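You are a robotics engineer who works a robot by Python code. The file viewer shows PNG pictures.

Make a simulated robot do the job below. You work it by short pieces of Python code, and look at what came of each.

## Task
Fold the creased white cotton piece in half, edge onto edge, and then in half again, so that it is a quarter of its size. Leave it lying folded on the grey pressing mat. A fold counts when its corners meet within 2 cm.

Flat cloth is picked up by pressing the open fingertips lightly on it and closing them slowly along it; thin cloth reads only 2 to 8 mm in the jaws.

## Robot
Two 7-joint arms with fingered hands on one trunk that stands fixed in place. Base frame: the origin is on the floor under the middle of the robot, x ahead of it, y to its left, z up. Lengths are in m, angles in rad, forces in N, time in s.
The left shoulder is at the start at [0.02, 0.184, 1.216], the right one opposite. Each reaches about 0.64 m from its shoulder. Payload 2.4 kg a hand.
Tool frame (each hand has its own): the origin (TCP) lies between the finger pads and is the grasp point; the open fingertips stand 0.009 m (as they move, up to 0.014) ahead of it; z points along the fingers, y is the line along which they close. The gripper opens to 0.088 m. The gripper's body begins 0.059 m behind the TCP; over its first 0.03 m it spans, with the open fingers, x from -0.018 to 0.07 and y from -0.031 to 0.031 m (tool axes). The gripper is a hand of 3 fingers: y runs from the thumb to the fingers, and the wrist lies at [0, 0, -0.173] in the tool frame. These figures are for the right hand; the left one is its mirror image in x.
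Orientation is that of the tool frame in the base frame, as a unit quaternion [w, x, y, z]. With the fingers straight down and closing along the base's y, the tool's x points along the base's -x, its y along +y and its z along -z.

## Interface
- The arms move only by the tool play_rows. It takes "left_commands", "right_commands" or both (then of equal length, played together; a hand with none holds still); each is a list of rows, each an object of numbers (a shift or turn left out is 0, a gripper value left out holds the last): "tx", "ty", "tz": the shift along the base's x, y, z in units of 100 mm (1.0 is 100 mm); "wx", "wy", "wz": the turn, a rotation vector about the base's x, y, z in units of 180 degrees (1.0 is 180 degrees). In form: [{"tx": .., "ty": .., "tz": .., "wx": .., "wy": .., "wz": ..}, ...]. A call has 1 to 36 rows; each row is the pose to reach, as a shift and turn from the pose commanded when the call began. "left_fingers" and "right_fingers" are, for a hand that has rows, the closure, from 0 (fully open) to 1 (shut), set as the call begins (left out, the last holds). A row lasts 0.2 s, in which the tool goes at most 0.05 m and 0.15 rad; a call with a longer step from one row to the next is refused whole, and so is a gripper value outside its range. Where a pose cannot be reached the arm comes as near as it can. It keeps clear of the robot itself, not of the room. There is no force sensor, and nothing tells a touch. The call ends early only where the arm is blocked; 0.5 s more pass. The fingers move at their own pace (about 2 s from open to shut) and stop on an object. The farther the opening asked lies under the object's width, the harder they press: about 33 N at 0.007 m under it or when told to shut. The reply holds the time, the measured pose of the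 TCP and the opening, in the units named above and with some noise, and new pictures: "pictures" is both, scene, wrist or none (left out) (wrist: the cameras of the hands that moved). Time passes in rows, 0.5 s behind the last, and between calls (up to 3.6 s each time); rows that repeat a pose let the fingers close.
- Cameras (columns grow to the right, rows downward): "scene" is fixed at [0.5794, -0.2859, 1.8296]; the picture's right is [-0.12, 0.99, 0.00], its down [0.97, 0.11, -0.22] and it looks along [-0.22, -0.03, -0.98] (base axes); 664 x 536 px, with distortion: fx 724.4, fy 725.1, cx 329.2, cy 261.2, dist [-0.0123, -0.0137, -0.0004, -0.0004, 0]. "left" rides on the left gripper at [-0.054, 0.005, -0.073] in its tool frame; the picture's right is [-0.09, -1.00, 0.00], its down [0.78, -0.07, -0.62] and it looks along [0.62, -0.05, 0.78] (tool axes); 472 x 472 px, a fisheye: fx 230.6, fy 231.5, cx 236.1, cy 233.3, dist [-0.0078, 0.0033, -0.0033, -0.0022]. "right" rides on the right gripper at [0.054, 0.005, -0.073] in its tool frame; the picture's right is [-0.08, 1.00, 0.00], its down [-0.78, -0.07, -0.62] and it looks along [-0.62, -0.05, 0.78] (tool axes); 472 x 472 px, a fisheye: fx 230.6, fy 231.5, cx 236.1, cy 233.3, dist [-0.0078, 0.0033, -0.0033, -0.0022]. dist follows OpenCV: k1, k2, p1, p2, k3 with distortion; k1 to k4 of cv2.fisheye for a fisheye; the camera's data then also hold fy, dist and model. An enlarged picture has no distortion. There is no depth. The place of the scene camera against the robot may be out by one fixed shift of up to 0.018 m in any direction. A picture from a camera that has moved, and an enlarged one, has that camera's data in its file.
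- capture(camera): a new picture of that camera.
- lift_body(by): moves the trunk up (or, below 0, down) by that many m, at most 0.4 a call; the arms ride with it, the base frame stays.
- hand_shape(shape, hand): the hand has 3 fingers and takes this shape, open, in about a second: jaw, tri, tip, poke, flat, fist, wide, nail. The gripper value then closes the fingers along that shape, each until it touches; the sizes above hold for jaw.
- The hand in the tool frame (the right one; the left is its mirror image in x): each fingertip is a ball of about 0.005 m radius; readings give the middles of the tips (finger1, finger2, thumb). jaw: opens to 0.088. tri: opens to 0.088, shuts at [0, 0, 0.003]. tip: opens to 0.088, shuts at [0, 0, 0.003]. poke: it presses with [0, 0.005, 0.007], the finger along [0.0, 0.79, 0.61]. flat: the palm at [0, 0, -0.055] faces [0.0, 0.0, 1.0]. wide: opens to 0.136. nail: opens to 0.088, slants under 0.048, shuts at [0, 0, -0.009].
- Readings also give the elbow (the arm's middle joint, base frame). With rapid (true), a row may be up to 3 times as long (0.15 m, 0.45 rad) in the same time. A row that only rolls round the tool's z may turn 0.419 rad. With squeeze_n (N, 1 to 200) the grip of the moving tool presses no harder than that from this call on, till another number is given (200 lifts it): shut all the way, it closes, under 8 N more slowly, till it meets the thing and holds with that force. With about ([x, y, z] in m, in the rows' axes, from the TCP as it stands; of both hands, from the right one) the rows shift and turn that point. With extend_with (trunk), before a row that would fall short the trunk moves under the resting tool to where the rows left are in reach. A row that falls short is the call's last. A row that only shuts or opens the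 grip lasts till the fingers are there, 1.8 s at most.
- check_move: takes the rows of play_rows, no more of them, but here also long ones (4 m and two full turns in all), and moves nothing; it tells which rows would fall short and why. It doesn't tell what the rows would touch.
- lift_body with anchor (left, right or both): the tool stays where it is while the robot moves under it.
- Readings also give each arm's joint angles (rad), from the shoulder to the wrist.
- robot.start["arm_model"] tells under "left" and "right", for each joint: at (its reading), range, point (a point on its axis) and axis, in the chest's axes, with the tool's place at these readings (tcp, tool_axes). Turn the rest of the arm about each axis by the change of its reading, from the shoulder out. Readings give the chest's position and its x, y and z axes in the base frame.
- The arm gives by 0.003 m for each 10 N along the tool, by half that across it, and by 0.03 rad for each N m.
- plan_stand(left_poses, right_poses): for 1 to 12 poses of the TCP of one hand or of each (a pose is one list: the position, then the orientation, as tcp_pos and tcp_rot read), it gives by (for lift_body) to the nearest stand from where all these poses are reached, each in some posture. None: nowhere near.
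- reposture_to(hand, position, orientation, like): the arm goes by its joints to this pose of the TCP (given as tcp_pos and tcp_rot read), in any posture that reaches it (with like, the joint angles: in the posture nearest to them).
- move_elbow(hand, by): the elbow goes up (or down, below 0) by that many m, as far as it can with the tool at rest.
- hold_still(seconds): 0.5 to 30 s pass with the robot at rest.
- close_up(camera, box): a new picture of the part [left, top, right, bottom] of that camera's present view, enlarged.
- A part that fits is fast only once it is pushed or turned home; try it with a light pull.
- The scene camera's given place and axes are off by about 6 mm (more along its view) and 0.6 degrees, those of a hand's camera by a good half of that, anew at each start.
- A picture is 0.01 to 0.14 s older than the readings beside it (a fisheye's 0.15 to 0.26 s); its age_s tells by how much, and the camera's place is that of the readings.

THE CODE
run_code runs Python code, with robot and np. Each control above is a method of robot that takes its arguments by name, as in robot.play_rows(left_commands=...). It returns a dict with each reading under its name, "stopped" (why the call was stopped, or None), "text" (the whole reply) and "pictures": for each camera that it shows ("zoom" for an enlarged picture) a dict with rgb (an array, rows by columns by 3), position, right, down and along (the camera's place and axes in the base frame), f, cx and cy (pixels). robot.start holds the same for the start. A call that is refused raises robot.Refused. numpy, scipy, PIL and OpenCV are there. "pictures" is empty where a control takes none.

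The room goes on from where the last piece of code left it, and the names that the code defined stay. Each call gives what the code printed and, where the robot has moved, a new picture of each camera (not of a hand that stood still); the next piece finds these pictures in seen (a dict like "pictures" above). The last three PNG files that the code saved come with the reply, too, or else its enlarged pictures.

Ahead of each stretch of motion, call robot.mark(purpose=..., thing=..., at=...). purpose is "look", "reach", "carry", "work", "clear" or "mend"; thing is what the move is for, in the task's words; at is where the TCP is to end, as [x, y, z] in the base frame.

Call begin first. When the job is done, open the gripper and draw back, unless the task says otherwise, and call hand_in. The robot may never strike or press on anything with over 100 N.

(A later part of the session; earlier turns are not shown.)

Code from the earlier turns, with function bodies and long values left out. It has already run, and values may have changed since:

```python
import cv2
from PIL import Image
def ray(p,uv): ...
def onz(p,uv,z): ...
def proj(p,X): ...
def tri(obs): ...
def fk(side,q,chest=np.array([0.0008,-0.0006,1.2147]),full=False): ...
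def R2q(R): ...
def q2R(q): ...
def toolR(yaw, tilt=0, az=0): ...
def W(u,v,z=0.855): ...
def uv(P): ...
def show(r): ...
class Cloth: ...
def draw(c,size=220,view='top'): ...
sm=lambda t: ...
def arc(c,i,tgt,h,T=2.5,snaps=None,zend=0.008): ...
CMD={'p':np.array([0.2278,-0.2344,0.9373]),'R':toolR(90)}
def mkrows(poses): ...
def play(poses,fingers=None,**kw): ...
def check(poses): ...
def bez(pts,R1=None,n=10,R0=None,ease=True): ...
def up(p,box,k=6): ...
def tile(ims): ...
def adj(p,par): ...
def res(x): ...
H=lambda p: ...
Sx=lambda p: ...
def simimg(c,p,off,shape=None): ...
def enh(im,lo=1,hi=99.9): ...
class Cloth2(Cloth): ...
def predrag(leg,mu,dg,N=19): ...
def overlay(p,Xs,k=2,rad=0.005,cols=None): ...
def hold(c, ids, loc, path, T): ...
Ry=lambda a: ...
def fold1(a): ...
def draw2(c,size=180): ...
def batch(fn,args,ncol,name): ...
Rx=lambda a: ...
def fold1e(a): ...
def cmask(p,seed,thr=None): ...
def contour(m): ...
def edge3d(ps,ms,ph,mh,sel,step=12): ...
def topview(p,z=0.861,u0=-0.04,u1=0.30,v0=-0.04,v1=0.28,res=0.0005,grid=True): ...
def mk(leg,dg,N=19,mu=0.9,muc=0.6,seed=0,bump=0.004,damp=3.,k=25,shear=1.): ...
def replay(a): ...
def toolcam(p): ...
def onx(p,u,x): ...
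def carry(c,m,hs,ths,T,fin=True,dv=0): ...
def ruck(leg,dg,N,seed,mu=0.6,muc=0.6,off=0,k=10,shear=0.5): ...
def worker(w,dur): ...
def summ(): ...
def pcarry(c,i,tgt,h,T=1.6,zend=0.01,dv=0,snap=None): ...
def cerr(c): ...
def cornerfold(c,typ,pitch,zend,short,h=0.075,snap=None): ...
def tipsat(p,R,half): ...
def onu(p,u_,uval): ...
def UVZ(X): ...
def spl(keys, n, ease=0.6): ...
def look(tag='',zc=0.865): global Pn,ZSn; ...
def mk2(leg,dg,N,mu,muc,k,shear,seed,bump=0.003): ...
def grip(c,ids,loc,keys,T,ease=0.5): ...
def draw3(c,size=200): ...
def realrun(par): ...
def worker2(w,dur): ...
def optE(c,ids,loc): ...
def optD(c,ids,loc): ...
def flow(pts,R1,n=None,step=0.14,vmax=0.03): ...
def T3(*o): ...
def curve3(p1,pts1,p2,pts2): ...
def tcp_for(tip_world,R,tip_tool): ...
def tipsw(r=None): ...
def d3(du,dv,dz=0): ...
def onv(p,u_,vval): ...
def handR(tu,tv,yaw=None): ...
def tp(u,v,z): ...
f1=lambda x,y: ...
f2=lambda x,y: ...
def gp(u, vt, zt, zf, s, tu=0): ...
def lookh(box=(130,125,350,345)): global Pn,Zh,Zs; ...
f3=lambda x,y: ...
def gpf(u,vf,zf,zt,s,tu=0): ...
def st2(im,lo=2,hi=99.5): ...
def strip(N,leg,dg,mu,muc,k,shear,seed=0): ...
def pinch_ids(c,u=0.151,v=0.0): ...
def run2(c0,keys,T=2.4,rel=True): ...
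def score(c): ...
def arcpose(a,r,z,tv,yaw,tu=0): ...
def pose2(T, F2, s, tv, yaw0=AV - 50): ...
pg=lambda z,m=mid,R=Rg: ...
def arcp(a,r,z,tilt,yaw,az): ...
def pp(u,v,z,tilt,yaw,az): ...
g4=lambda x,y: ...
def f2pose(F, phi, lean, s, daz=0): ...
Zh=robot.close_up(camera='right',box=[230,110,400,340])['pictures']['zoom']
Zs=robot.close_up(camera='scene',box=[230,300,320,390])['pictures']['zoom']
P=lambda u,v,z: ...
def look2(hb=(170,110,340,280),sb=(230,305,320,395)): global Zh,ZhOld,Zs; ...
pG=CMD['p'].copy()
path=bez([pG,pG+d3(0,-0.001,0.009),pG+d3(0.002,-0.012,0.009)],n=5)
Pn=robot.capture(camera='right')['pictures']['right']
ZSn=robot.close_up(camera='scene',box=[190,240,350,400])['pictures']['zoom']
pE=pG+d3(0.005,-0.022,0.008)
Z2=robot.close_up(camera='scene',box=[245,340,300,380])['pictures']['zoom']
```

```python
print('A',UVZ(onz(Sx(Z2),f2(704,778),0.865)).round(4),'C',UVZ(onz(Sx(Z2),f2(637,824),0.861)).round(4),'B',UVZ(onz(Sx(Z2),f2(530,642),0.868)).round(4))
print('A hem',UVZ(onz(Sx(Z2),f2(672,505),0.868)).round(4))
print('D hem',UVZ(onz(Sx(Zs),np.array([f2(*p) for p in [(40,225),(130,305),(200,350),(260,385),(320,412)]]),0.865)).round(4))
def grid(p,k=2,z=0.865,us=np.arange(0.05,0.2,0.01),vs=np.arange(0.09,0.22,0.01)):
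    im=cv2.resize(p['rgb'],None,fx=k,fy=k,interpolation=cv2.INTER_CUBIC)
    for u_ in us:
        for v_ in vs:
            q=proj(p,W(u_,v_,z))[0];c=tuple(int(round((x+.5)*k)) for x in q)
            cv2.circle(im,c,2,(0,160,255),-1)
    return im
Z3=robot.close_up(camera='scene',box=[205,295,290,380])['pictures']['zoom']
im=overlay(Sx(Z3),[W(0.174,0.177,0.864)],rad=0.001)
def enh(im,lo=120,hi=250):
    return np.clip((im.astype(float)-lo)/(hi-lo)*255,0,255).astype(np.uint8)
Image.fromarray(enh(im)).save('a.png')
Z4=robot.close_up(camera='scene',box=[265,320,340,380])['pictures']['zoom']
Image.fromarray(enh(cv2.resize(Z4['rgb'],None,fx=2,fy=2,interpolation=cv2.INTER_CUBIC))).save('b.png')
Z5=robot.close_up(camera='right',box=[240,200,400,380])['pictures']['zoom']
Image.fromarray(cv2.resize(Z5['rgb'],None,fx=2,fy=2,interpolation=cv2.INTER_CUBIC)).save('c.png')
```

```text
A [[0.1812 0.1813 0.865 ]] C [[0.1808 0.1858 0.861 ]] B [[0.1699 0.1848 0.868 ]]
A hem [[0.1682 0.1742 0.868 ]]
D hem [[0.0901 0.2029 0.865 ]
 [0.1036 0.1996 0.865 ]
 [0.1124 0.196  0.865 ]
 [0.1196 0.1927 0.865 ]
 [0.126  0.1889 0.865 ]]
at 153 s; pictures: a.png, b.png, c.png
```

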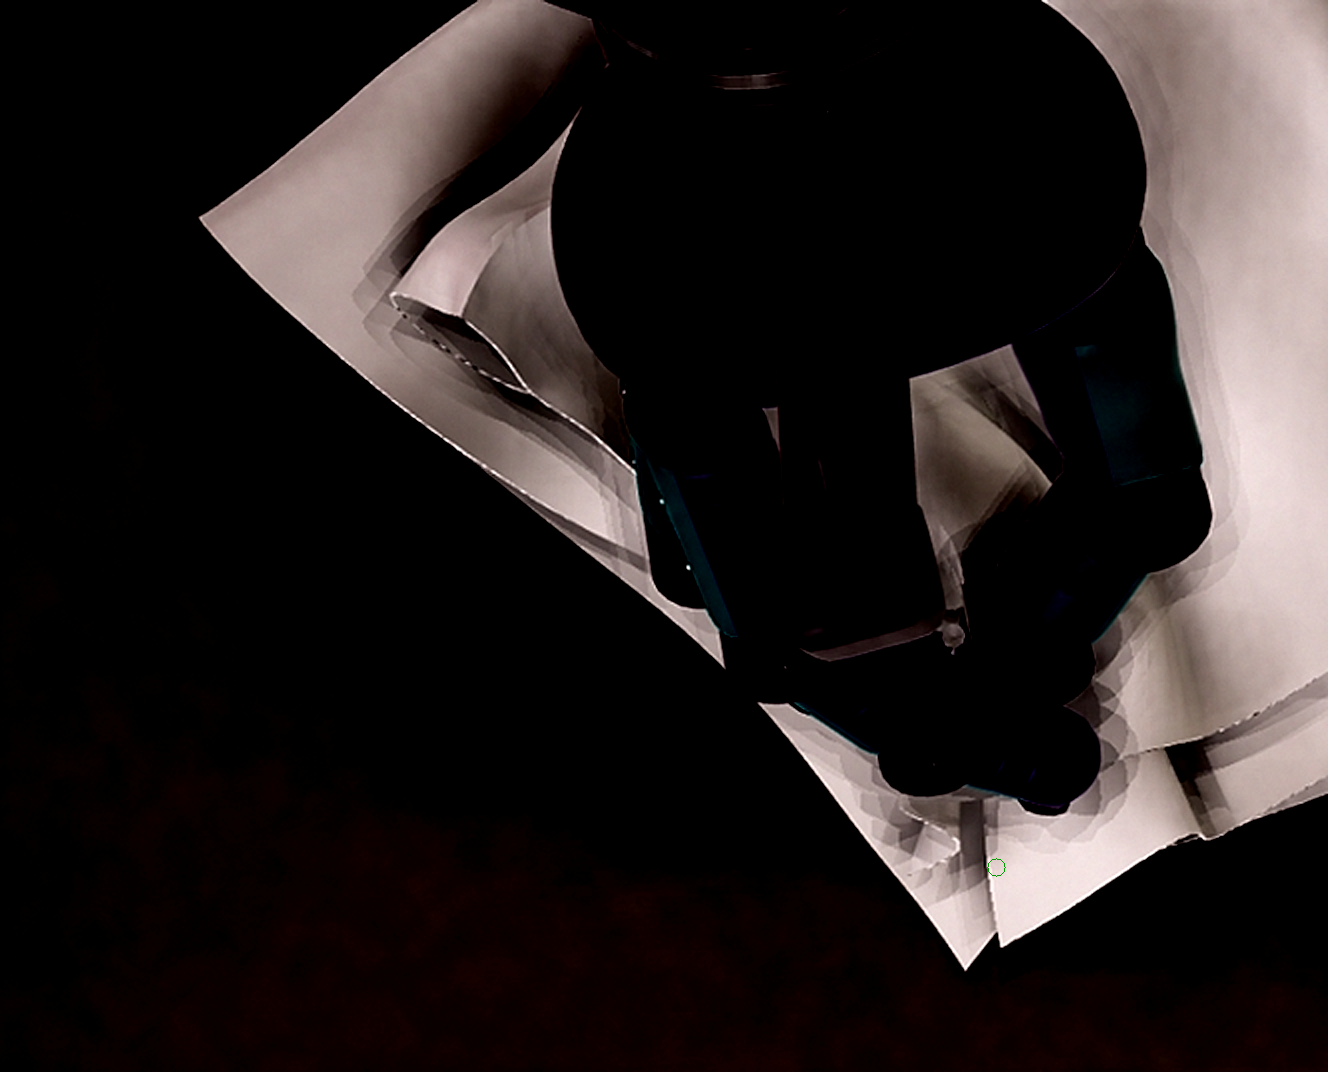

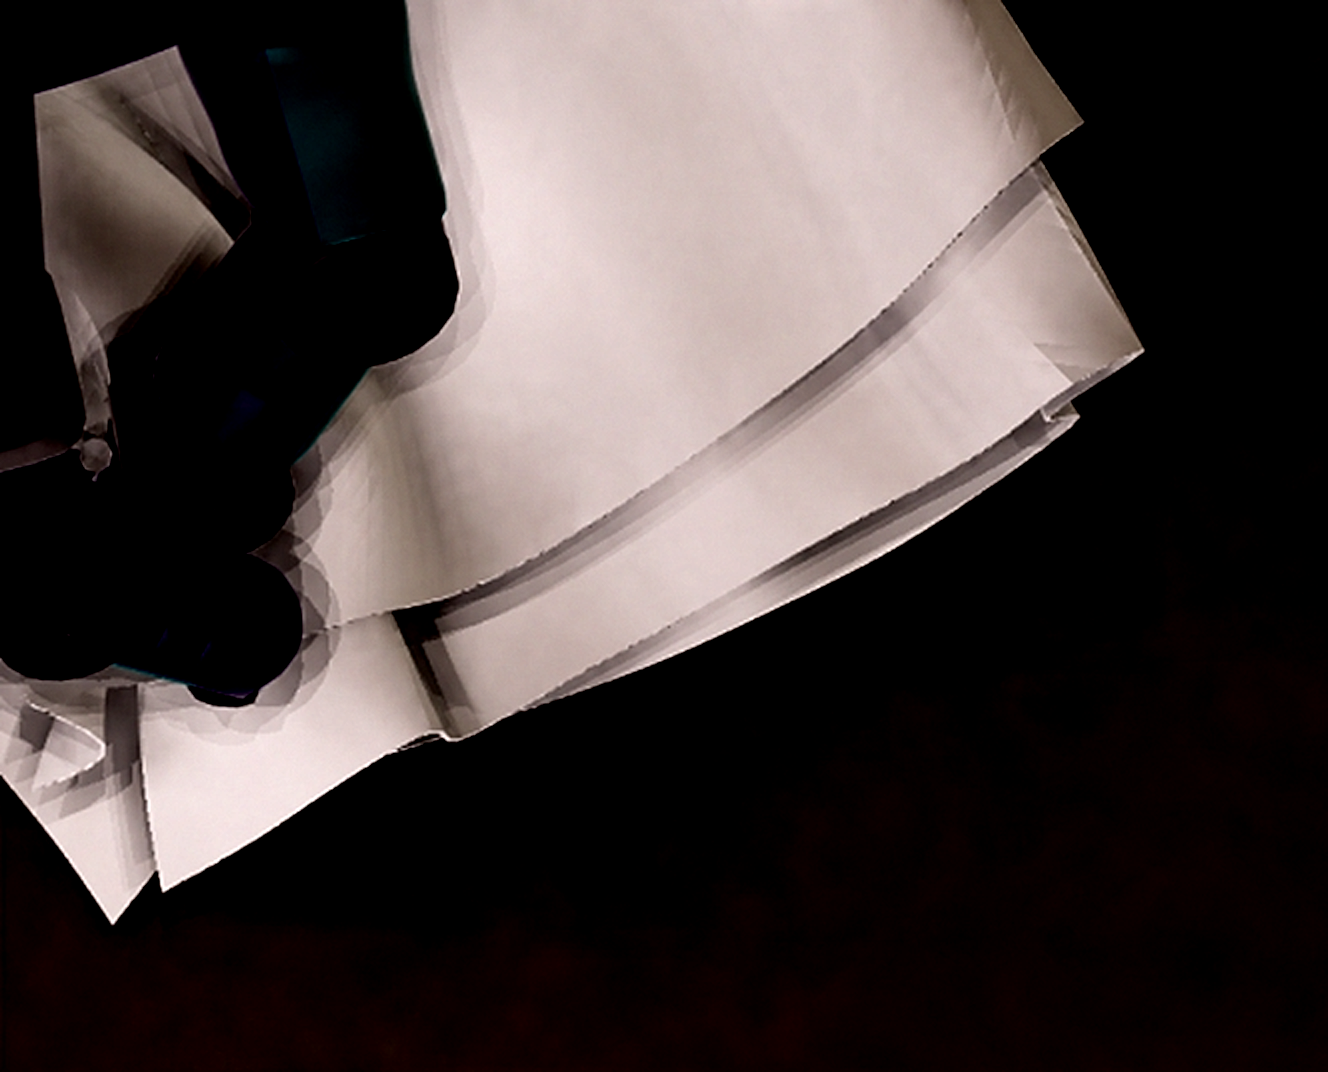

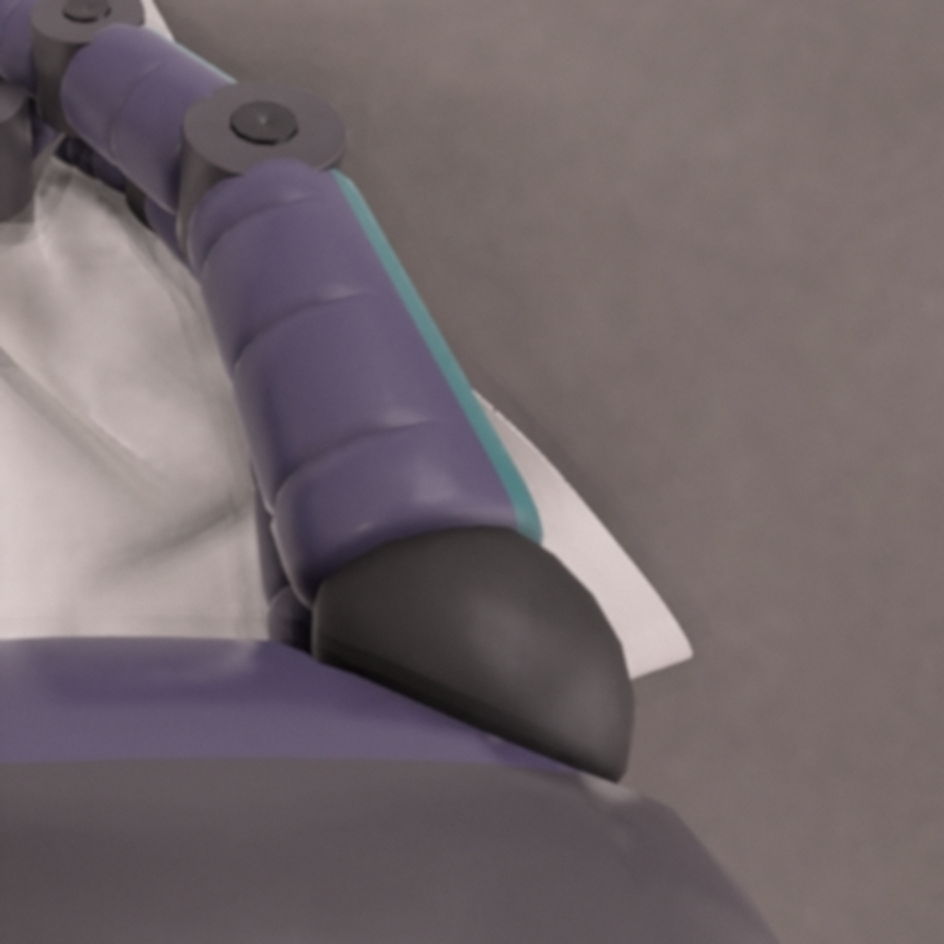

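```python
pE=pG+d3(0.003,0.0,0.007)
robot.mark(purpose='mend',thing='corner of the white cotton piece',at=[float(x) for x in pE])
r=play(bez([CMD['p'],pE],n=5))
print('tips',UVZ(tipsw()).round(4))
look2(sb=(205,290,335,395))
Z3=robot.close_up(camera='scene',box=[205,295,290,380])['pictures']['zoom']
Image.fromarray(cv2.resize(Z3['rgb'],None,fx=2,fy=2,interpolation=cv2.INTER_CUBIC)).save('c.png')
```

```text
t 154.7 stop None pos [0.5062, -0.3792, 0.881] rot [-0.055, 0.934, 0.165, 0.311] open 0.0
 tips [[0.0083, -0.0053, 0.0019], [-0.0076, 0.0034, 0.0043], [-0.0001, 0.0009, 0.0034]] q [1.735, 0.777, 0.784, 0.66, -0.443, -0.794, 0.693] elbow [0.2039, -0.3388, 1.0706] chest [0.0003, 0.0003, 1.0564]
 err mm [-1.8 -0.6 -0.1] deg [-0.05  0.16 -0.17]
tips [[0.165  0.185  0.8845]
 [0.1513 0.1888 0.873 ]
 [0.1573 0.1885 0.8782]]
at 155 s; pictures: scene, right, a.png, b.png, c.png
```

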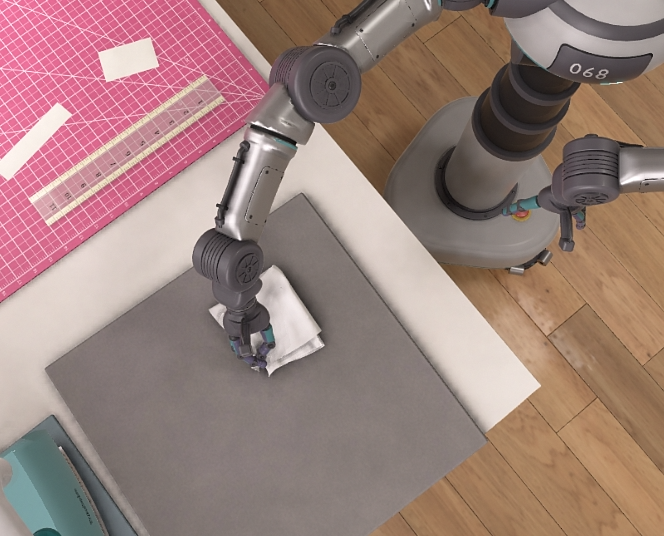

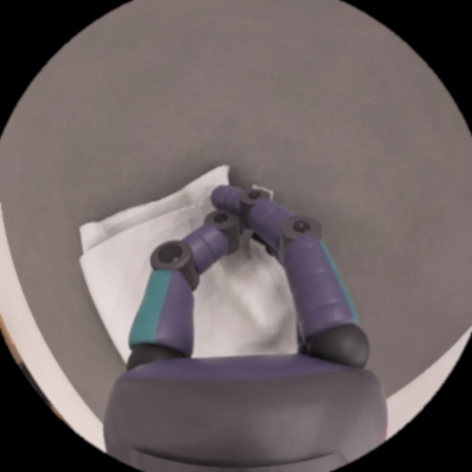

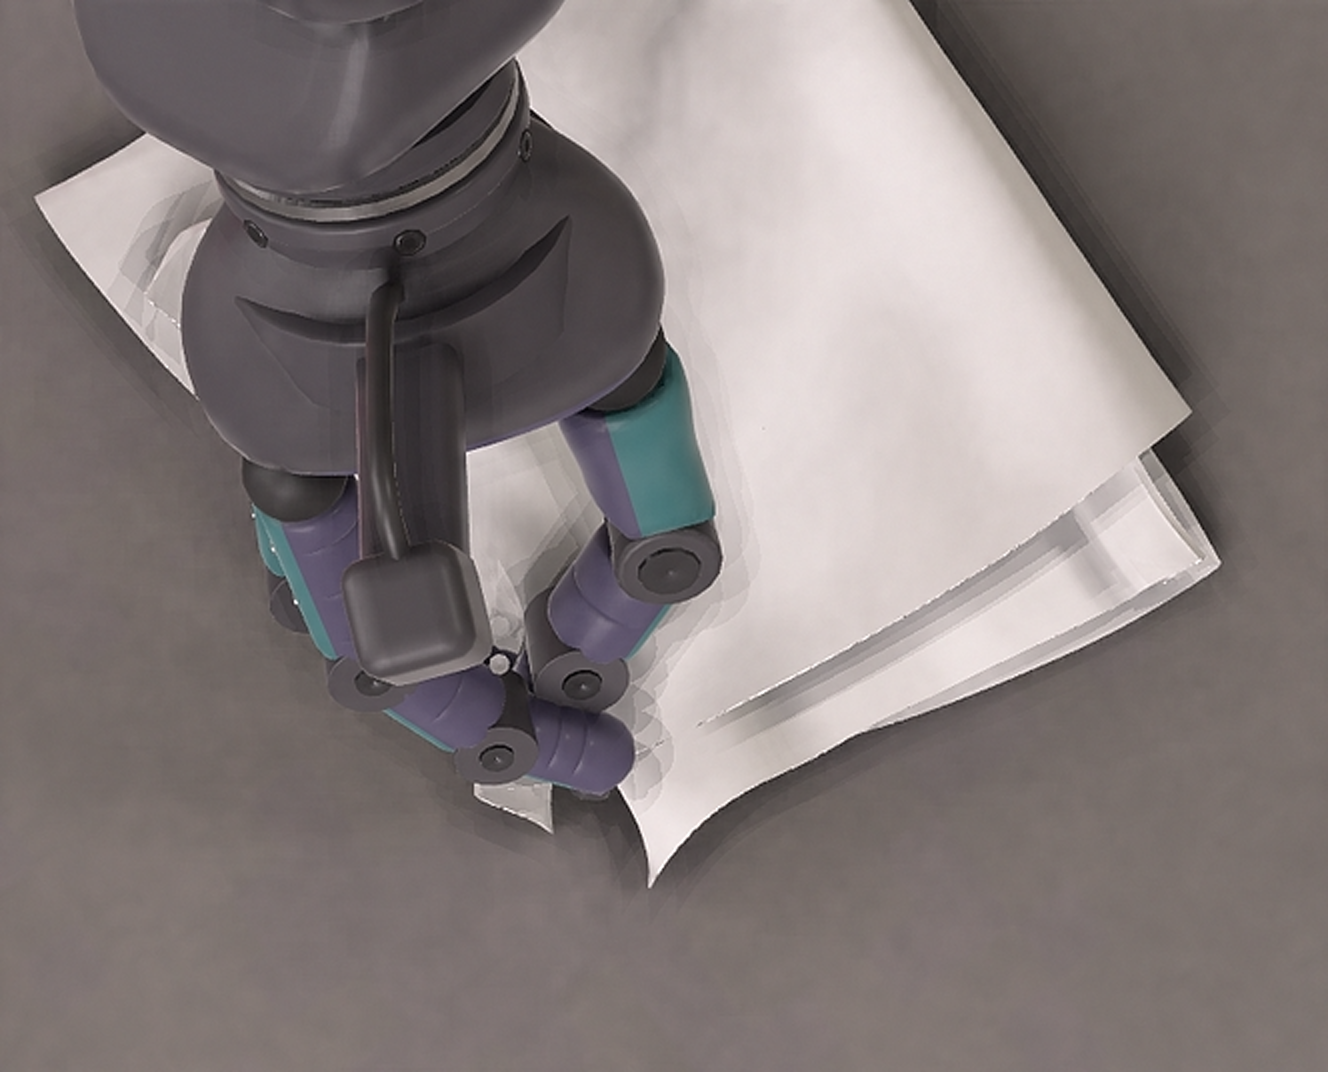

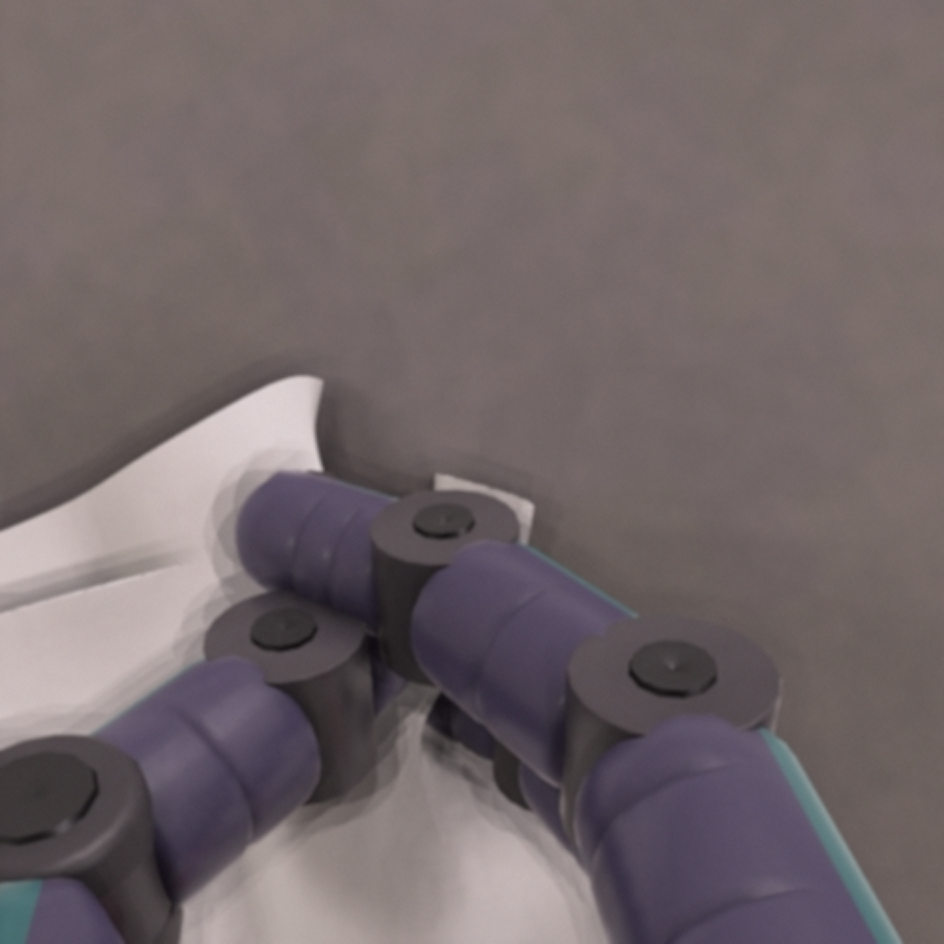

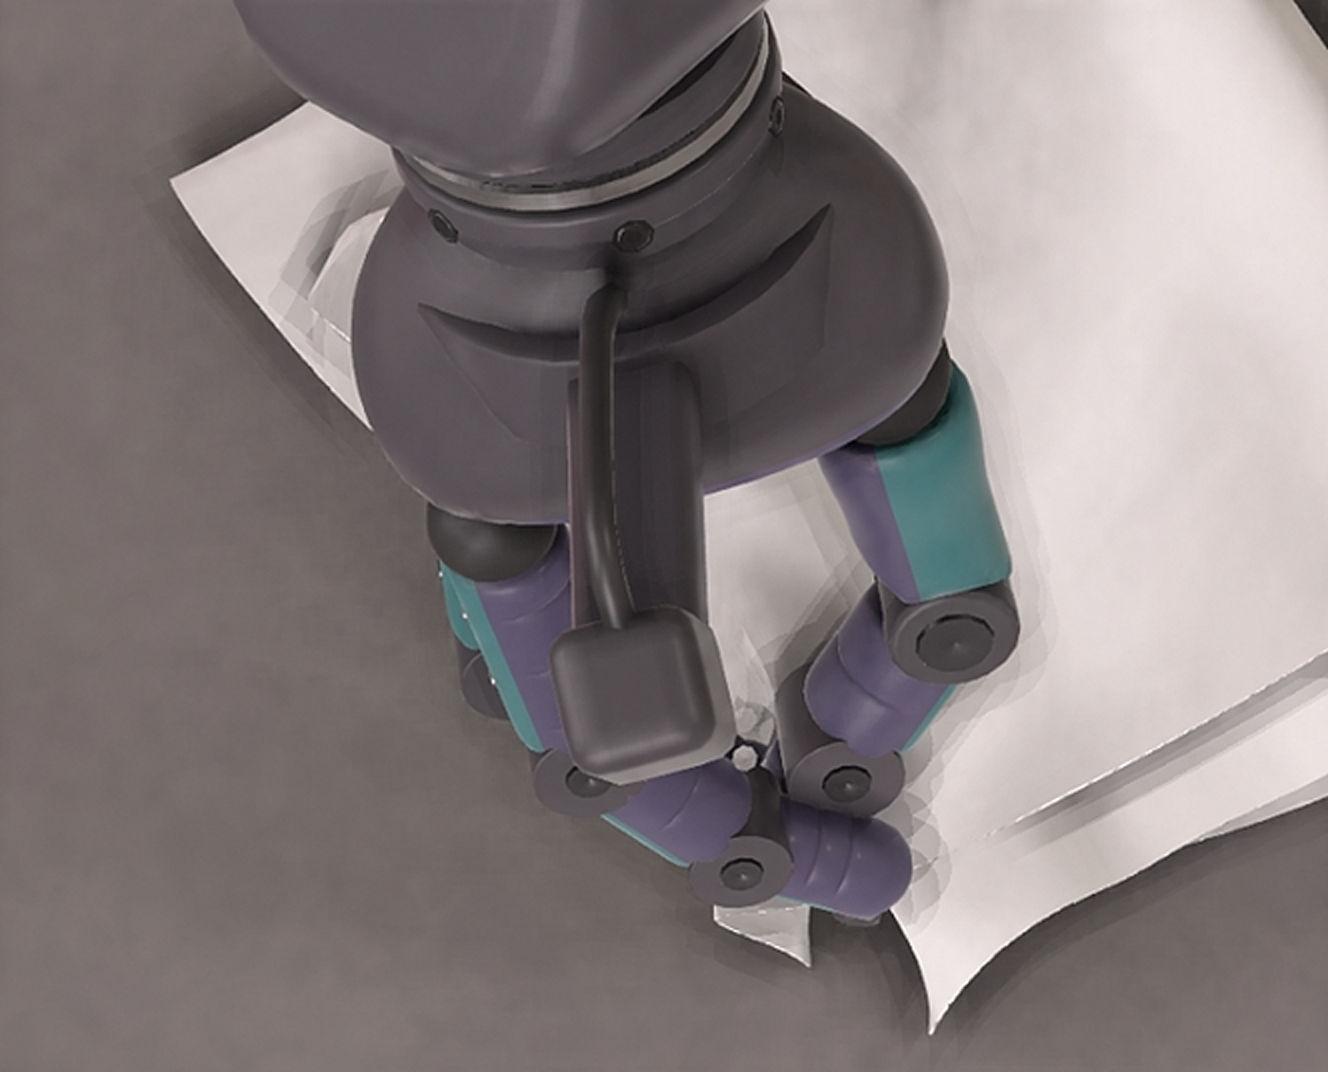

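```python
print('A',UVZ(onz(Sx(Z3),f2(932,1035),0.862)).round(4),T3((Sx(Z3),f2(932,1035)),(H(Zh),f2(323,380))))
print('B?',T3((Sx(Z3),f2(810,966)),(H(Zh),f2(436,475))),T3((Sx(Z3),f2(714,921)),(H(Zh),f2(532,503))))
print('F',UVZ(onz(Sx(Z3),f2(171,181),0.863)).round(4))
print('N',UVZ(onz(Sx(Z3),f2(312,306),0.872)).round(4))
print('Dfold',UVZ(onz(Sx(Zs),f2(1221,563),0.864)).round(4))
Z2=robot.close_up(camera='scene',box=[240,348,295,388])['pictures']['zoom']
Image.fromarray(cv2.resize(Z2['rgb'],None,fx=2,fy=2,interpolation=cv2.INTER_CUBIC)).save('a.png')
Z5=robot.close_up(camera='right',box=[190,145,290,235])['pictures']['zoom']
Image.fromarray(cv2.resize(Z5['rgb'],None,fx=2,fy=2,interpolation=cv2.INTER_CUBIC)).save('b.png')
```

```text
A [[0.1844 0.1925 0.862 ]] ([0.1839, 0.1927, 0.8569], [0.0, 0.0])
B? ([0.1701, 0.1992, 0.8541], [0.0, 0.0]) ([0.1617, 0.2045, 0.8684], [0.3, 0.3])
F [[0.0621 0.2077 0.863 ]]
N [[0.084  0.2025 0.872 ]]
Dfold [[0.1931 0.1075 0.864 ]]
at 155 s; pictures: a.png, b.png
```

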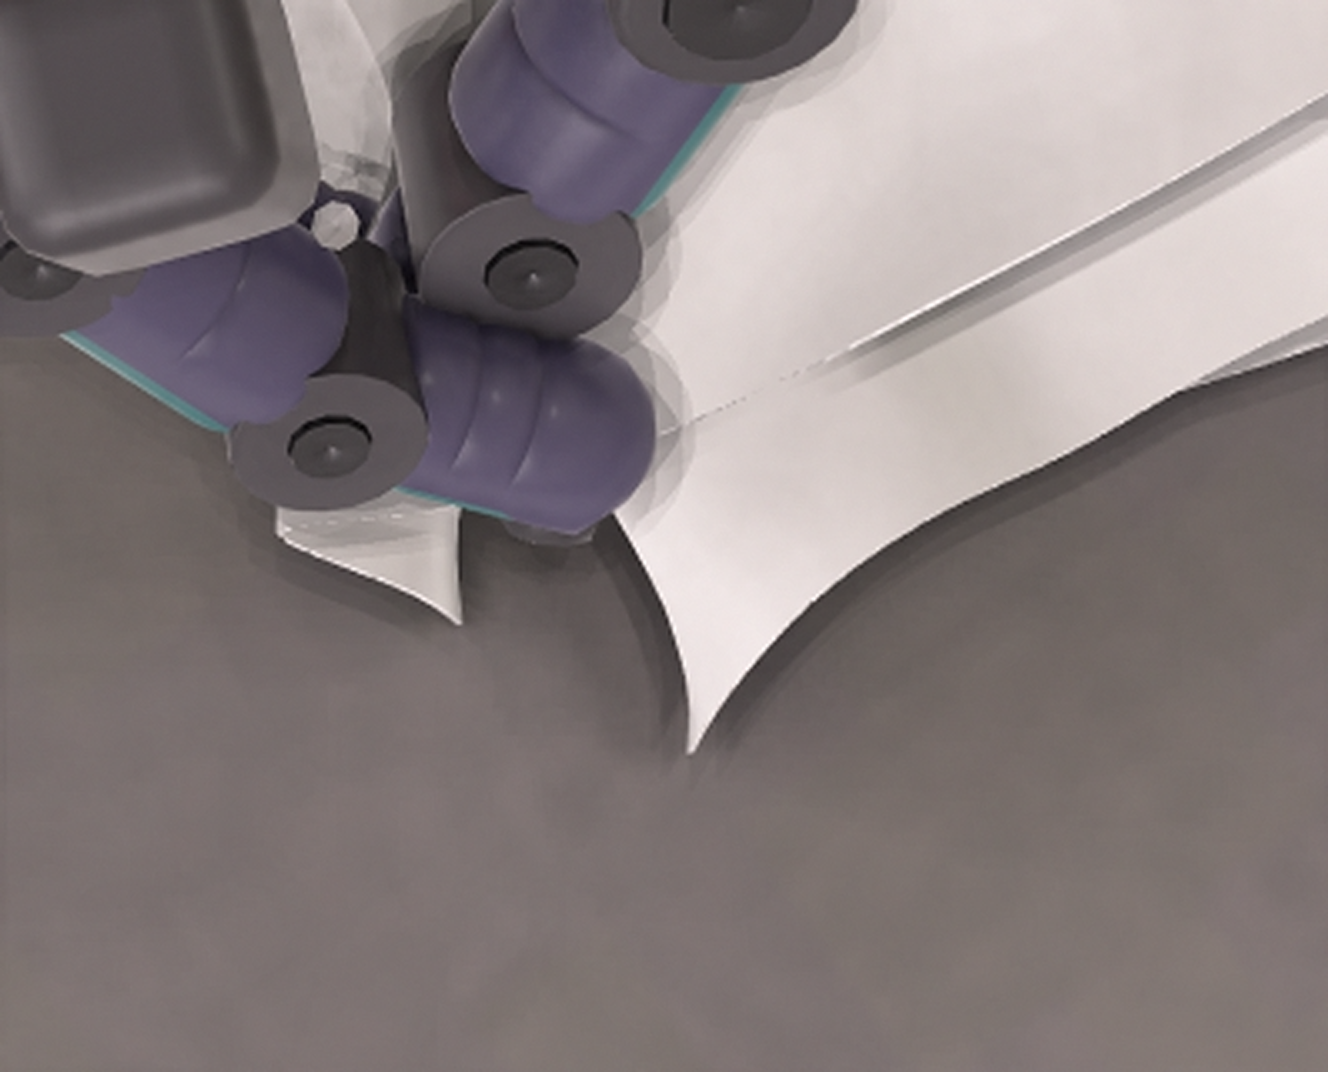

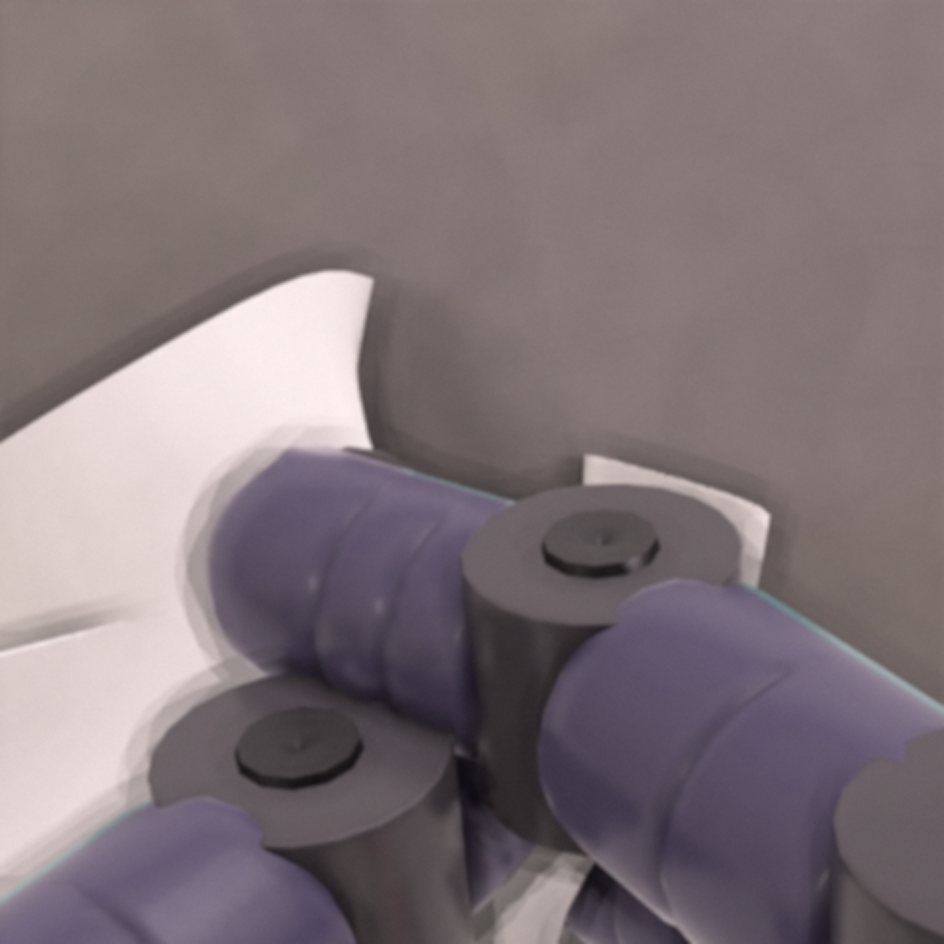

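```python
pE=pG+d3(0.004,0.003,0.019)
robot.mark(purpose='mend',thing='corner of the white cotton piece',at=[float(x) for x in pE])
r=play(bez([CMD['p'],CMD['p']+[0,0,0.008],pE],n=4))
print('tips',UVZ(tipsw()).round(4))
look2(sb=(205,290,335,395))
Z2=robot.close_up(camera='scene',box=[240,348,295,388])['pictures']['zoom']
Image.fromarray(cv2.resize(Z2['rgb'],None,fx=2,fy=2,interpolation=cv2.INTER_CUBIC)).save('c.png')
```

```text
t 155.9 stop None pos [0.5089, -0.381, 0.8922] rot [-0.055, 0.934, 0.165, 0.312] open 0.0
 tips [[0.0083, -0.0053, 0.0019], [-0.0076, 0.0034, 0.0043], [-0.0001, 0.0009, 0.0034]] q [1.747, 0.756, 0.782, 0.611, -0.438, -0.84, 0.695] elbow [0.2062, -0.3342, 1.0729] chest [0.0002, 0.0004, 1.0564]
 err mm [-1.9 -0.9 -0.9] deg [-0.03  0.05 -0.17]
tips [[0.1658 0.1881 0.8957]
 [0.1521 0.1919 0.8842]
 [0.1581 0.1917 0.8894]]
at 156 s; pictures: scene, right, a.png, b.png, c.png
```

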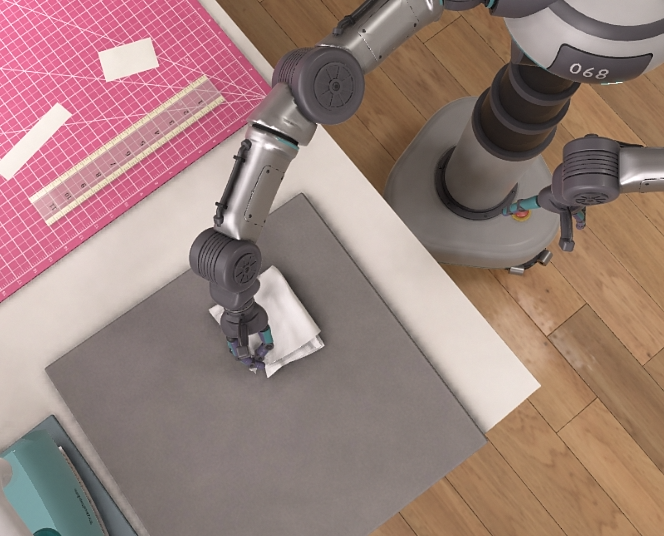

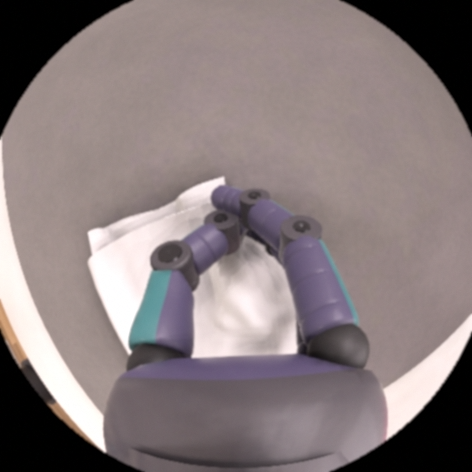

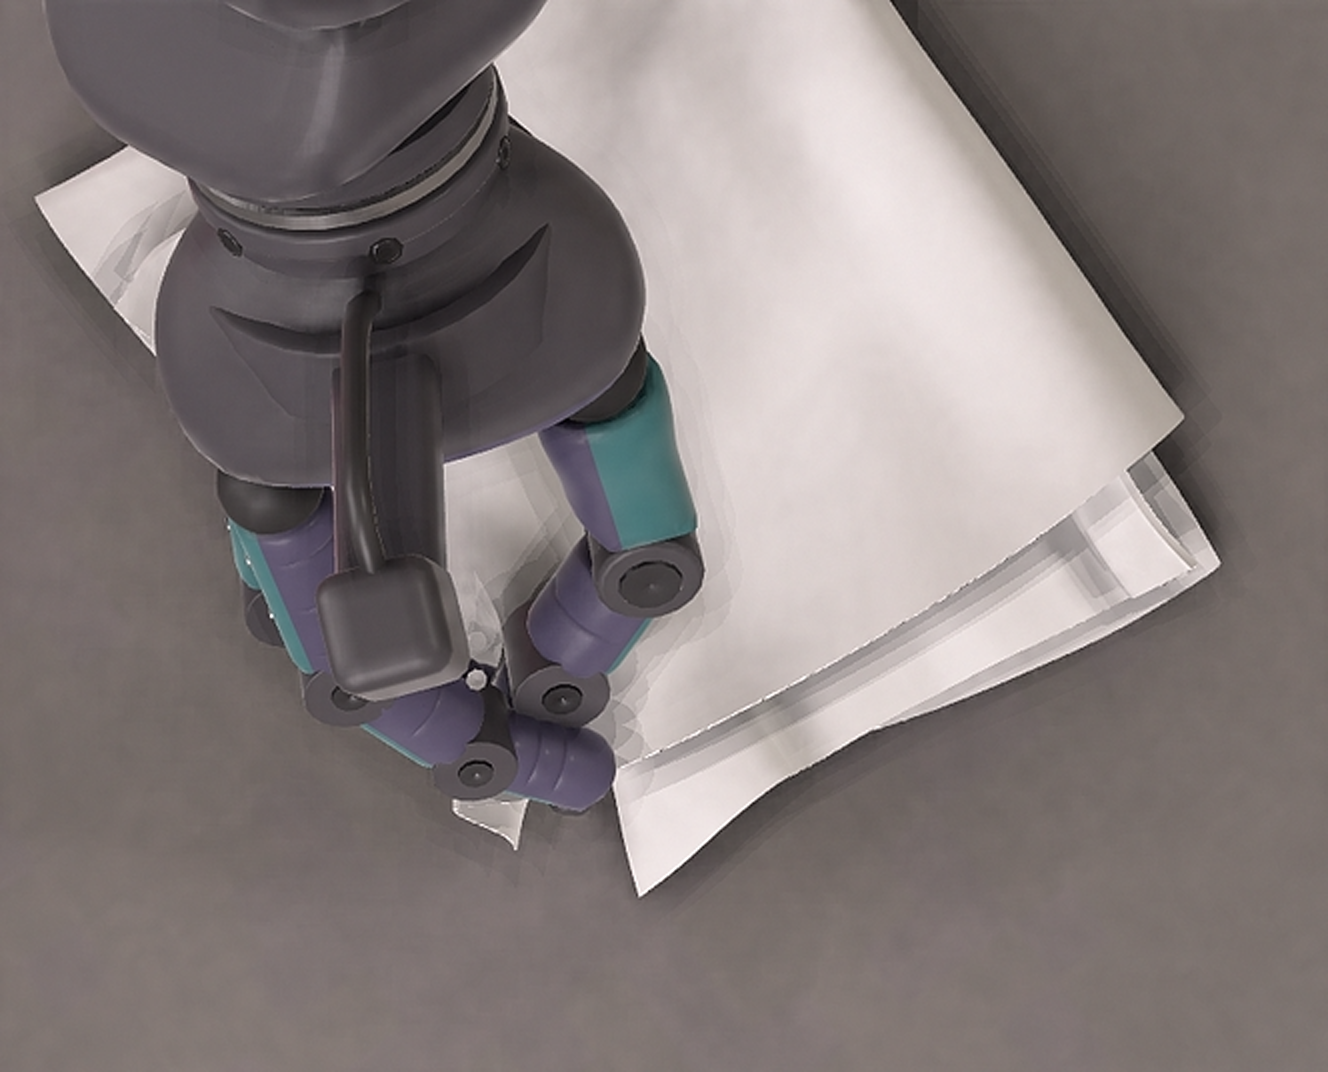

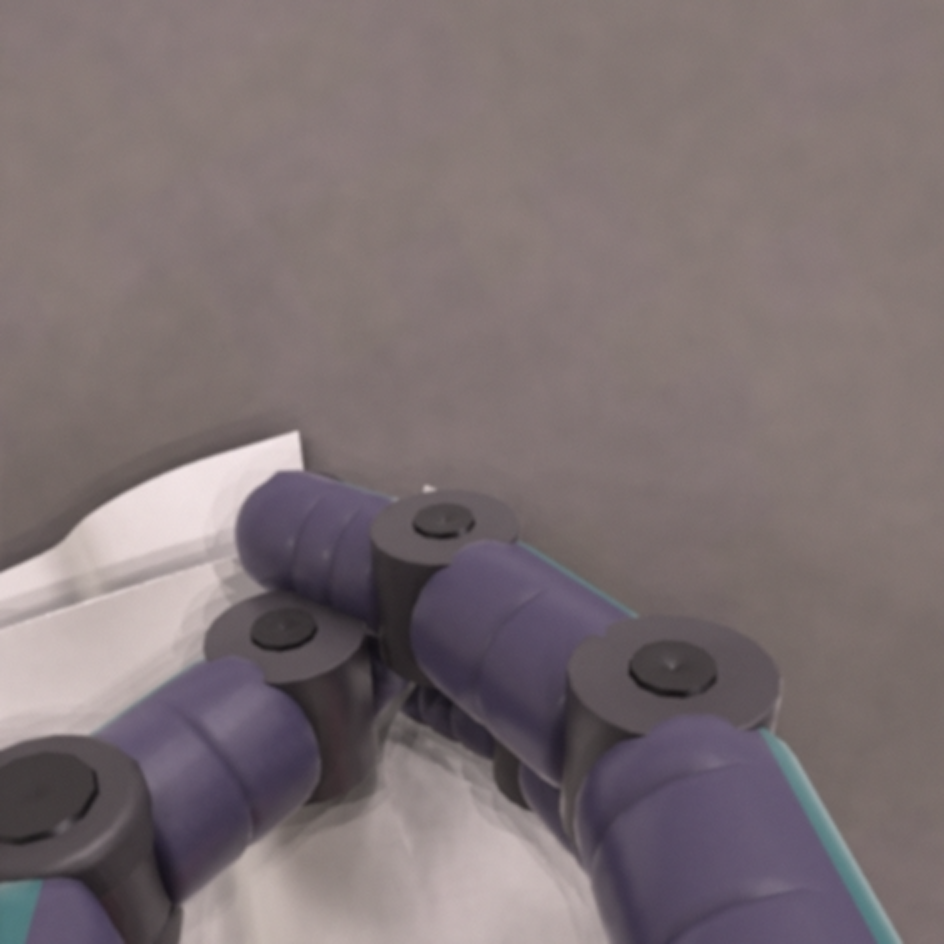

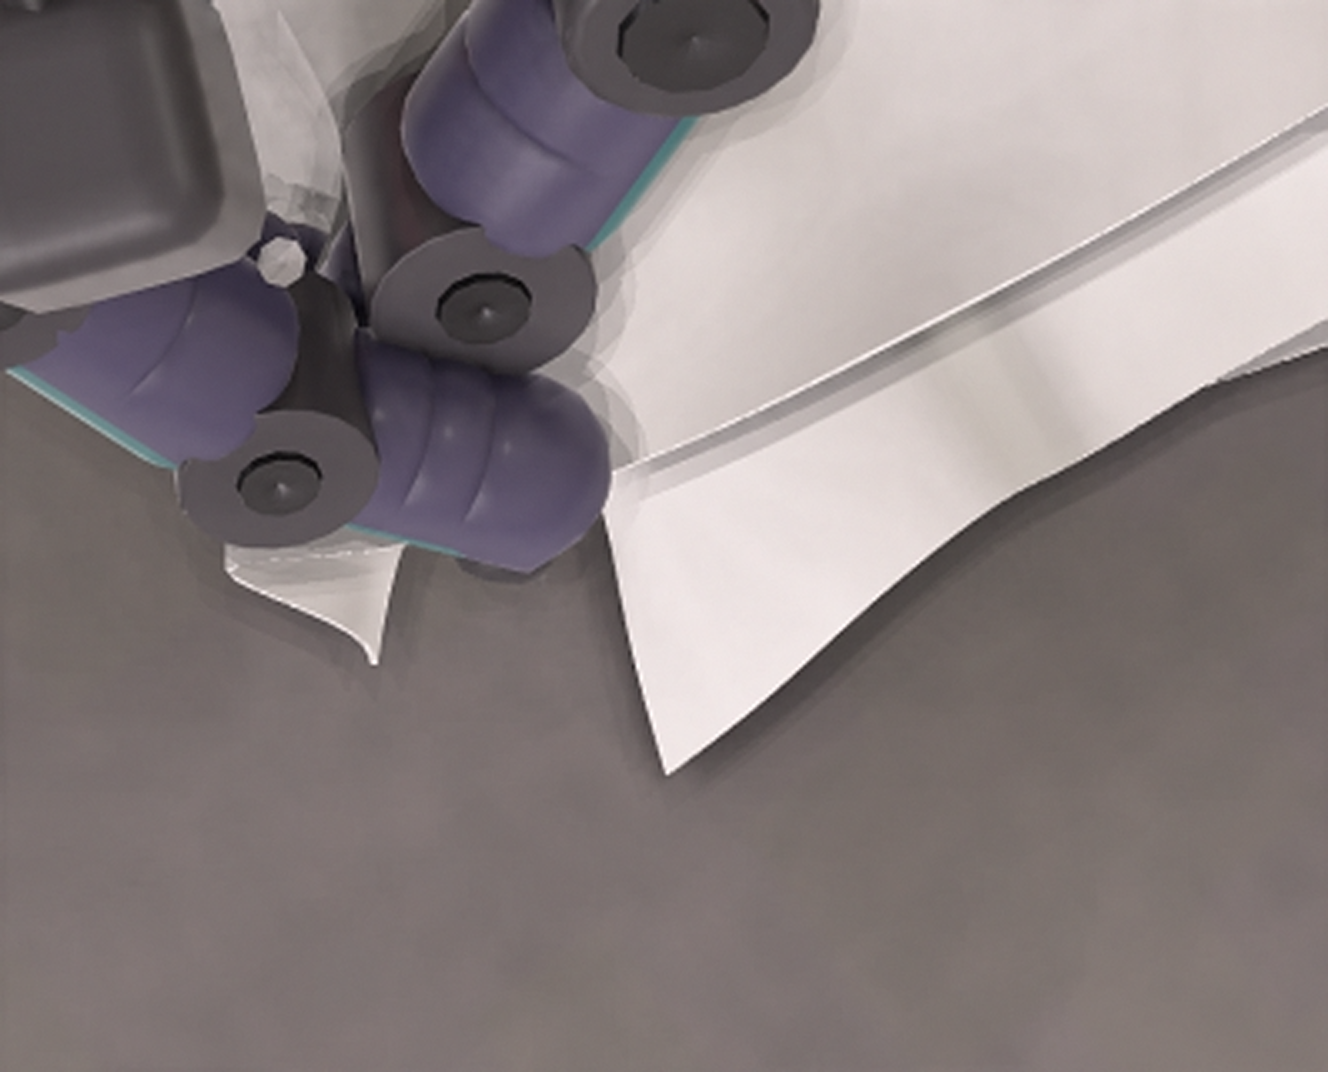

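```python
print('A',UVZ(onz(Sx(Z2),f2(668,775),0.862)).round(4),T3((Sx(Z2),f2(668,775)),(H(Zh),f2(298,432))))
print('Ahem',UVZ(onz(Sx(Z2),f2(605,515),0.866)).round(4))
print('B',T3((Sx(Z2),f2(375,664)),(H(Zh),f2(425,486))))
print('Dfold',UVZ(onz(Sx(Zs),f2(1221,563),0.864)).round(4))
print('B free edge',UVZ(onz(Sx(Z2),np.array([f2(*p) for p in [(612,472),(900,342),(1200,175)]]),0.878)).round(4))
Pn=robot.capture(camera='right')['pictures']['right']
Image.fromarray(up(Pn,(60,130,400,400),3)).save('a.png')
Z5=robot.close_up(camera='right',box=[140,150,250,260])['pictures']['zoom']
Image.fromarray(enh(cv2.resize(Z5['rgb'],None,fx=2,fy=2,interpolation=cv2.INTER_CUBIC),60,240)).save('b.png')
```

```text
A [[0.1845 0.1943 0.862 ]] ([0.1842, 0.1929, 0.8606], [1.4, 1.4])
Ahem [[0.1712 0.189  0.866 ]]
B ([0.1709, 0.2025, 0.8677], [1.3, 1.3])
Dfold [[0.1931 0.1075 0.864 ]]
B free edge [[0.1708 0.187  0.878 ]
 [0.1741 0.1702 0.878 ]
 [0.1761 0.1517 0.878 ]]
at 156 s; pictures: a.png, b.png
```

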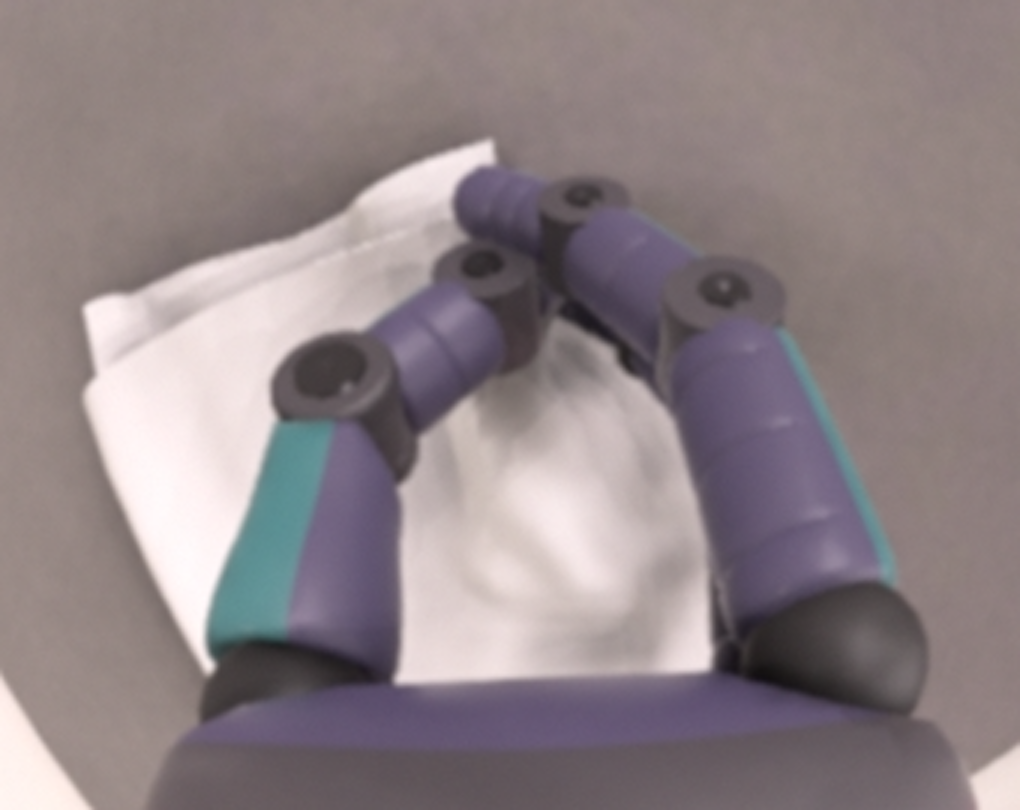

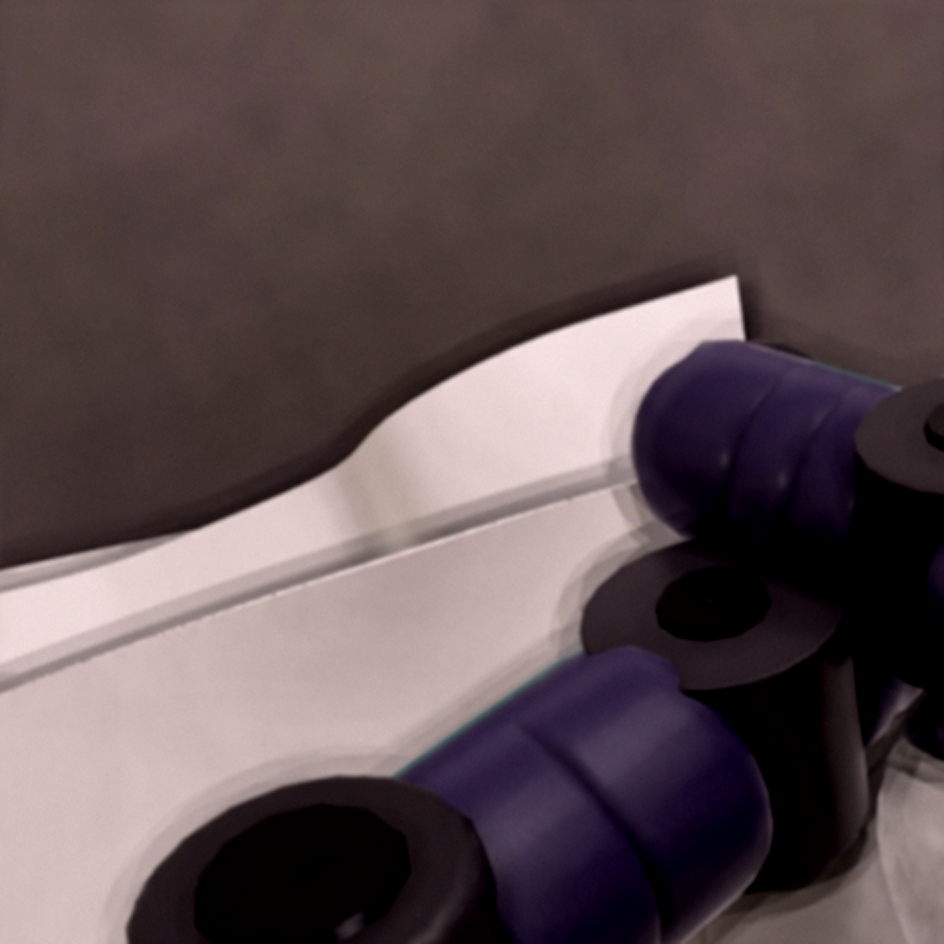

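```python
pS=CMD['p'].copy()
pE=pS+d3(0.003,-0.021,0.0)
robot.mark(purpose='work',thing='corner of the white cotton piece',at=[float(x) for x in pE])
r=play(bez([pS,(pS+pE)/2+[0,0,0.005],pE],n=6))
print('tips',UVZ(tipsw()).round(4))
look2(sb=(205,290,335,395))
Z2=robot.close_up(camera='scene',box=[240,340,300,385])['pictures']['zoom']
Image.fromarray(cv2.resize(Z2['rgb'],None,fx=2,fy=2,interpolation=cv2.INTER_CUBIC)).save('c.png')
```

```text
t 157.6 stop None pos [0.4961, -0.362, 0.8925] rot [-0.056, 0.934, 0.166, 0.312] open 0.0
 tips [[0.0083, -0.0053, 0.0019], [-0.0076, 0.0034, 0.0043], [-0.0001, 0.0009, 0.0034]] q [1.883, 0.85, 0.728, 0.927, -0.59, -0.695, 0.859] elbow [0.1873, -0.3511, 1.0867] chest [0.0001, -0.0003, 1.0559]
 err mm [-2.8  0.6 -0.6] deg [ 0.04  0.06 -0.03]
tips [[0.1691 0.1654 0.896 ]
 [0.1554 0.1692 0.8845]
 [0.1614 0.169  0.8897]]
at 158 s; pictures: scene, right, a.png, b.png, c.png
```

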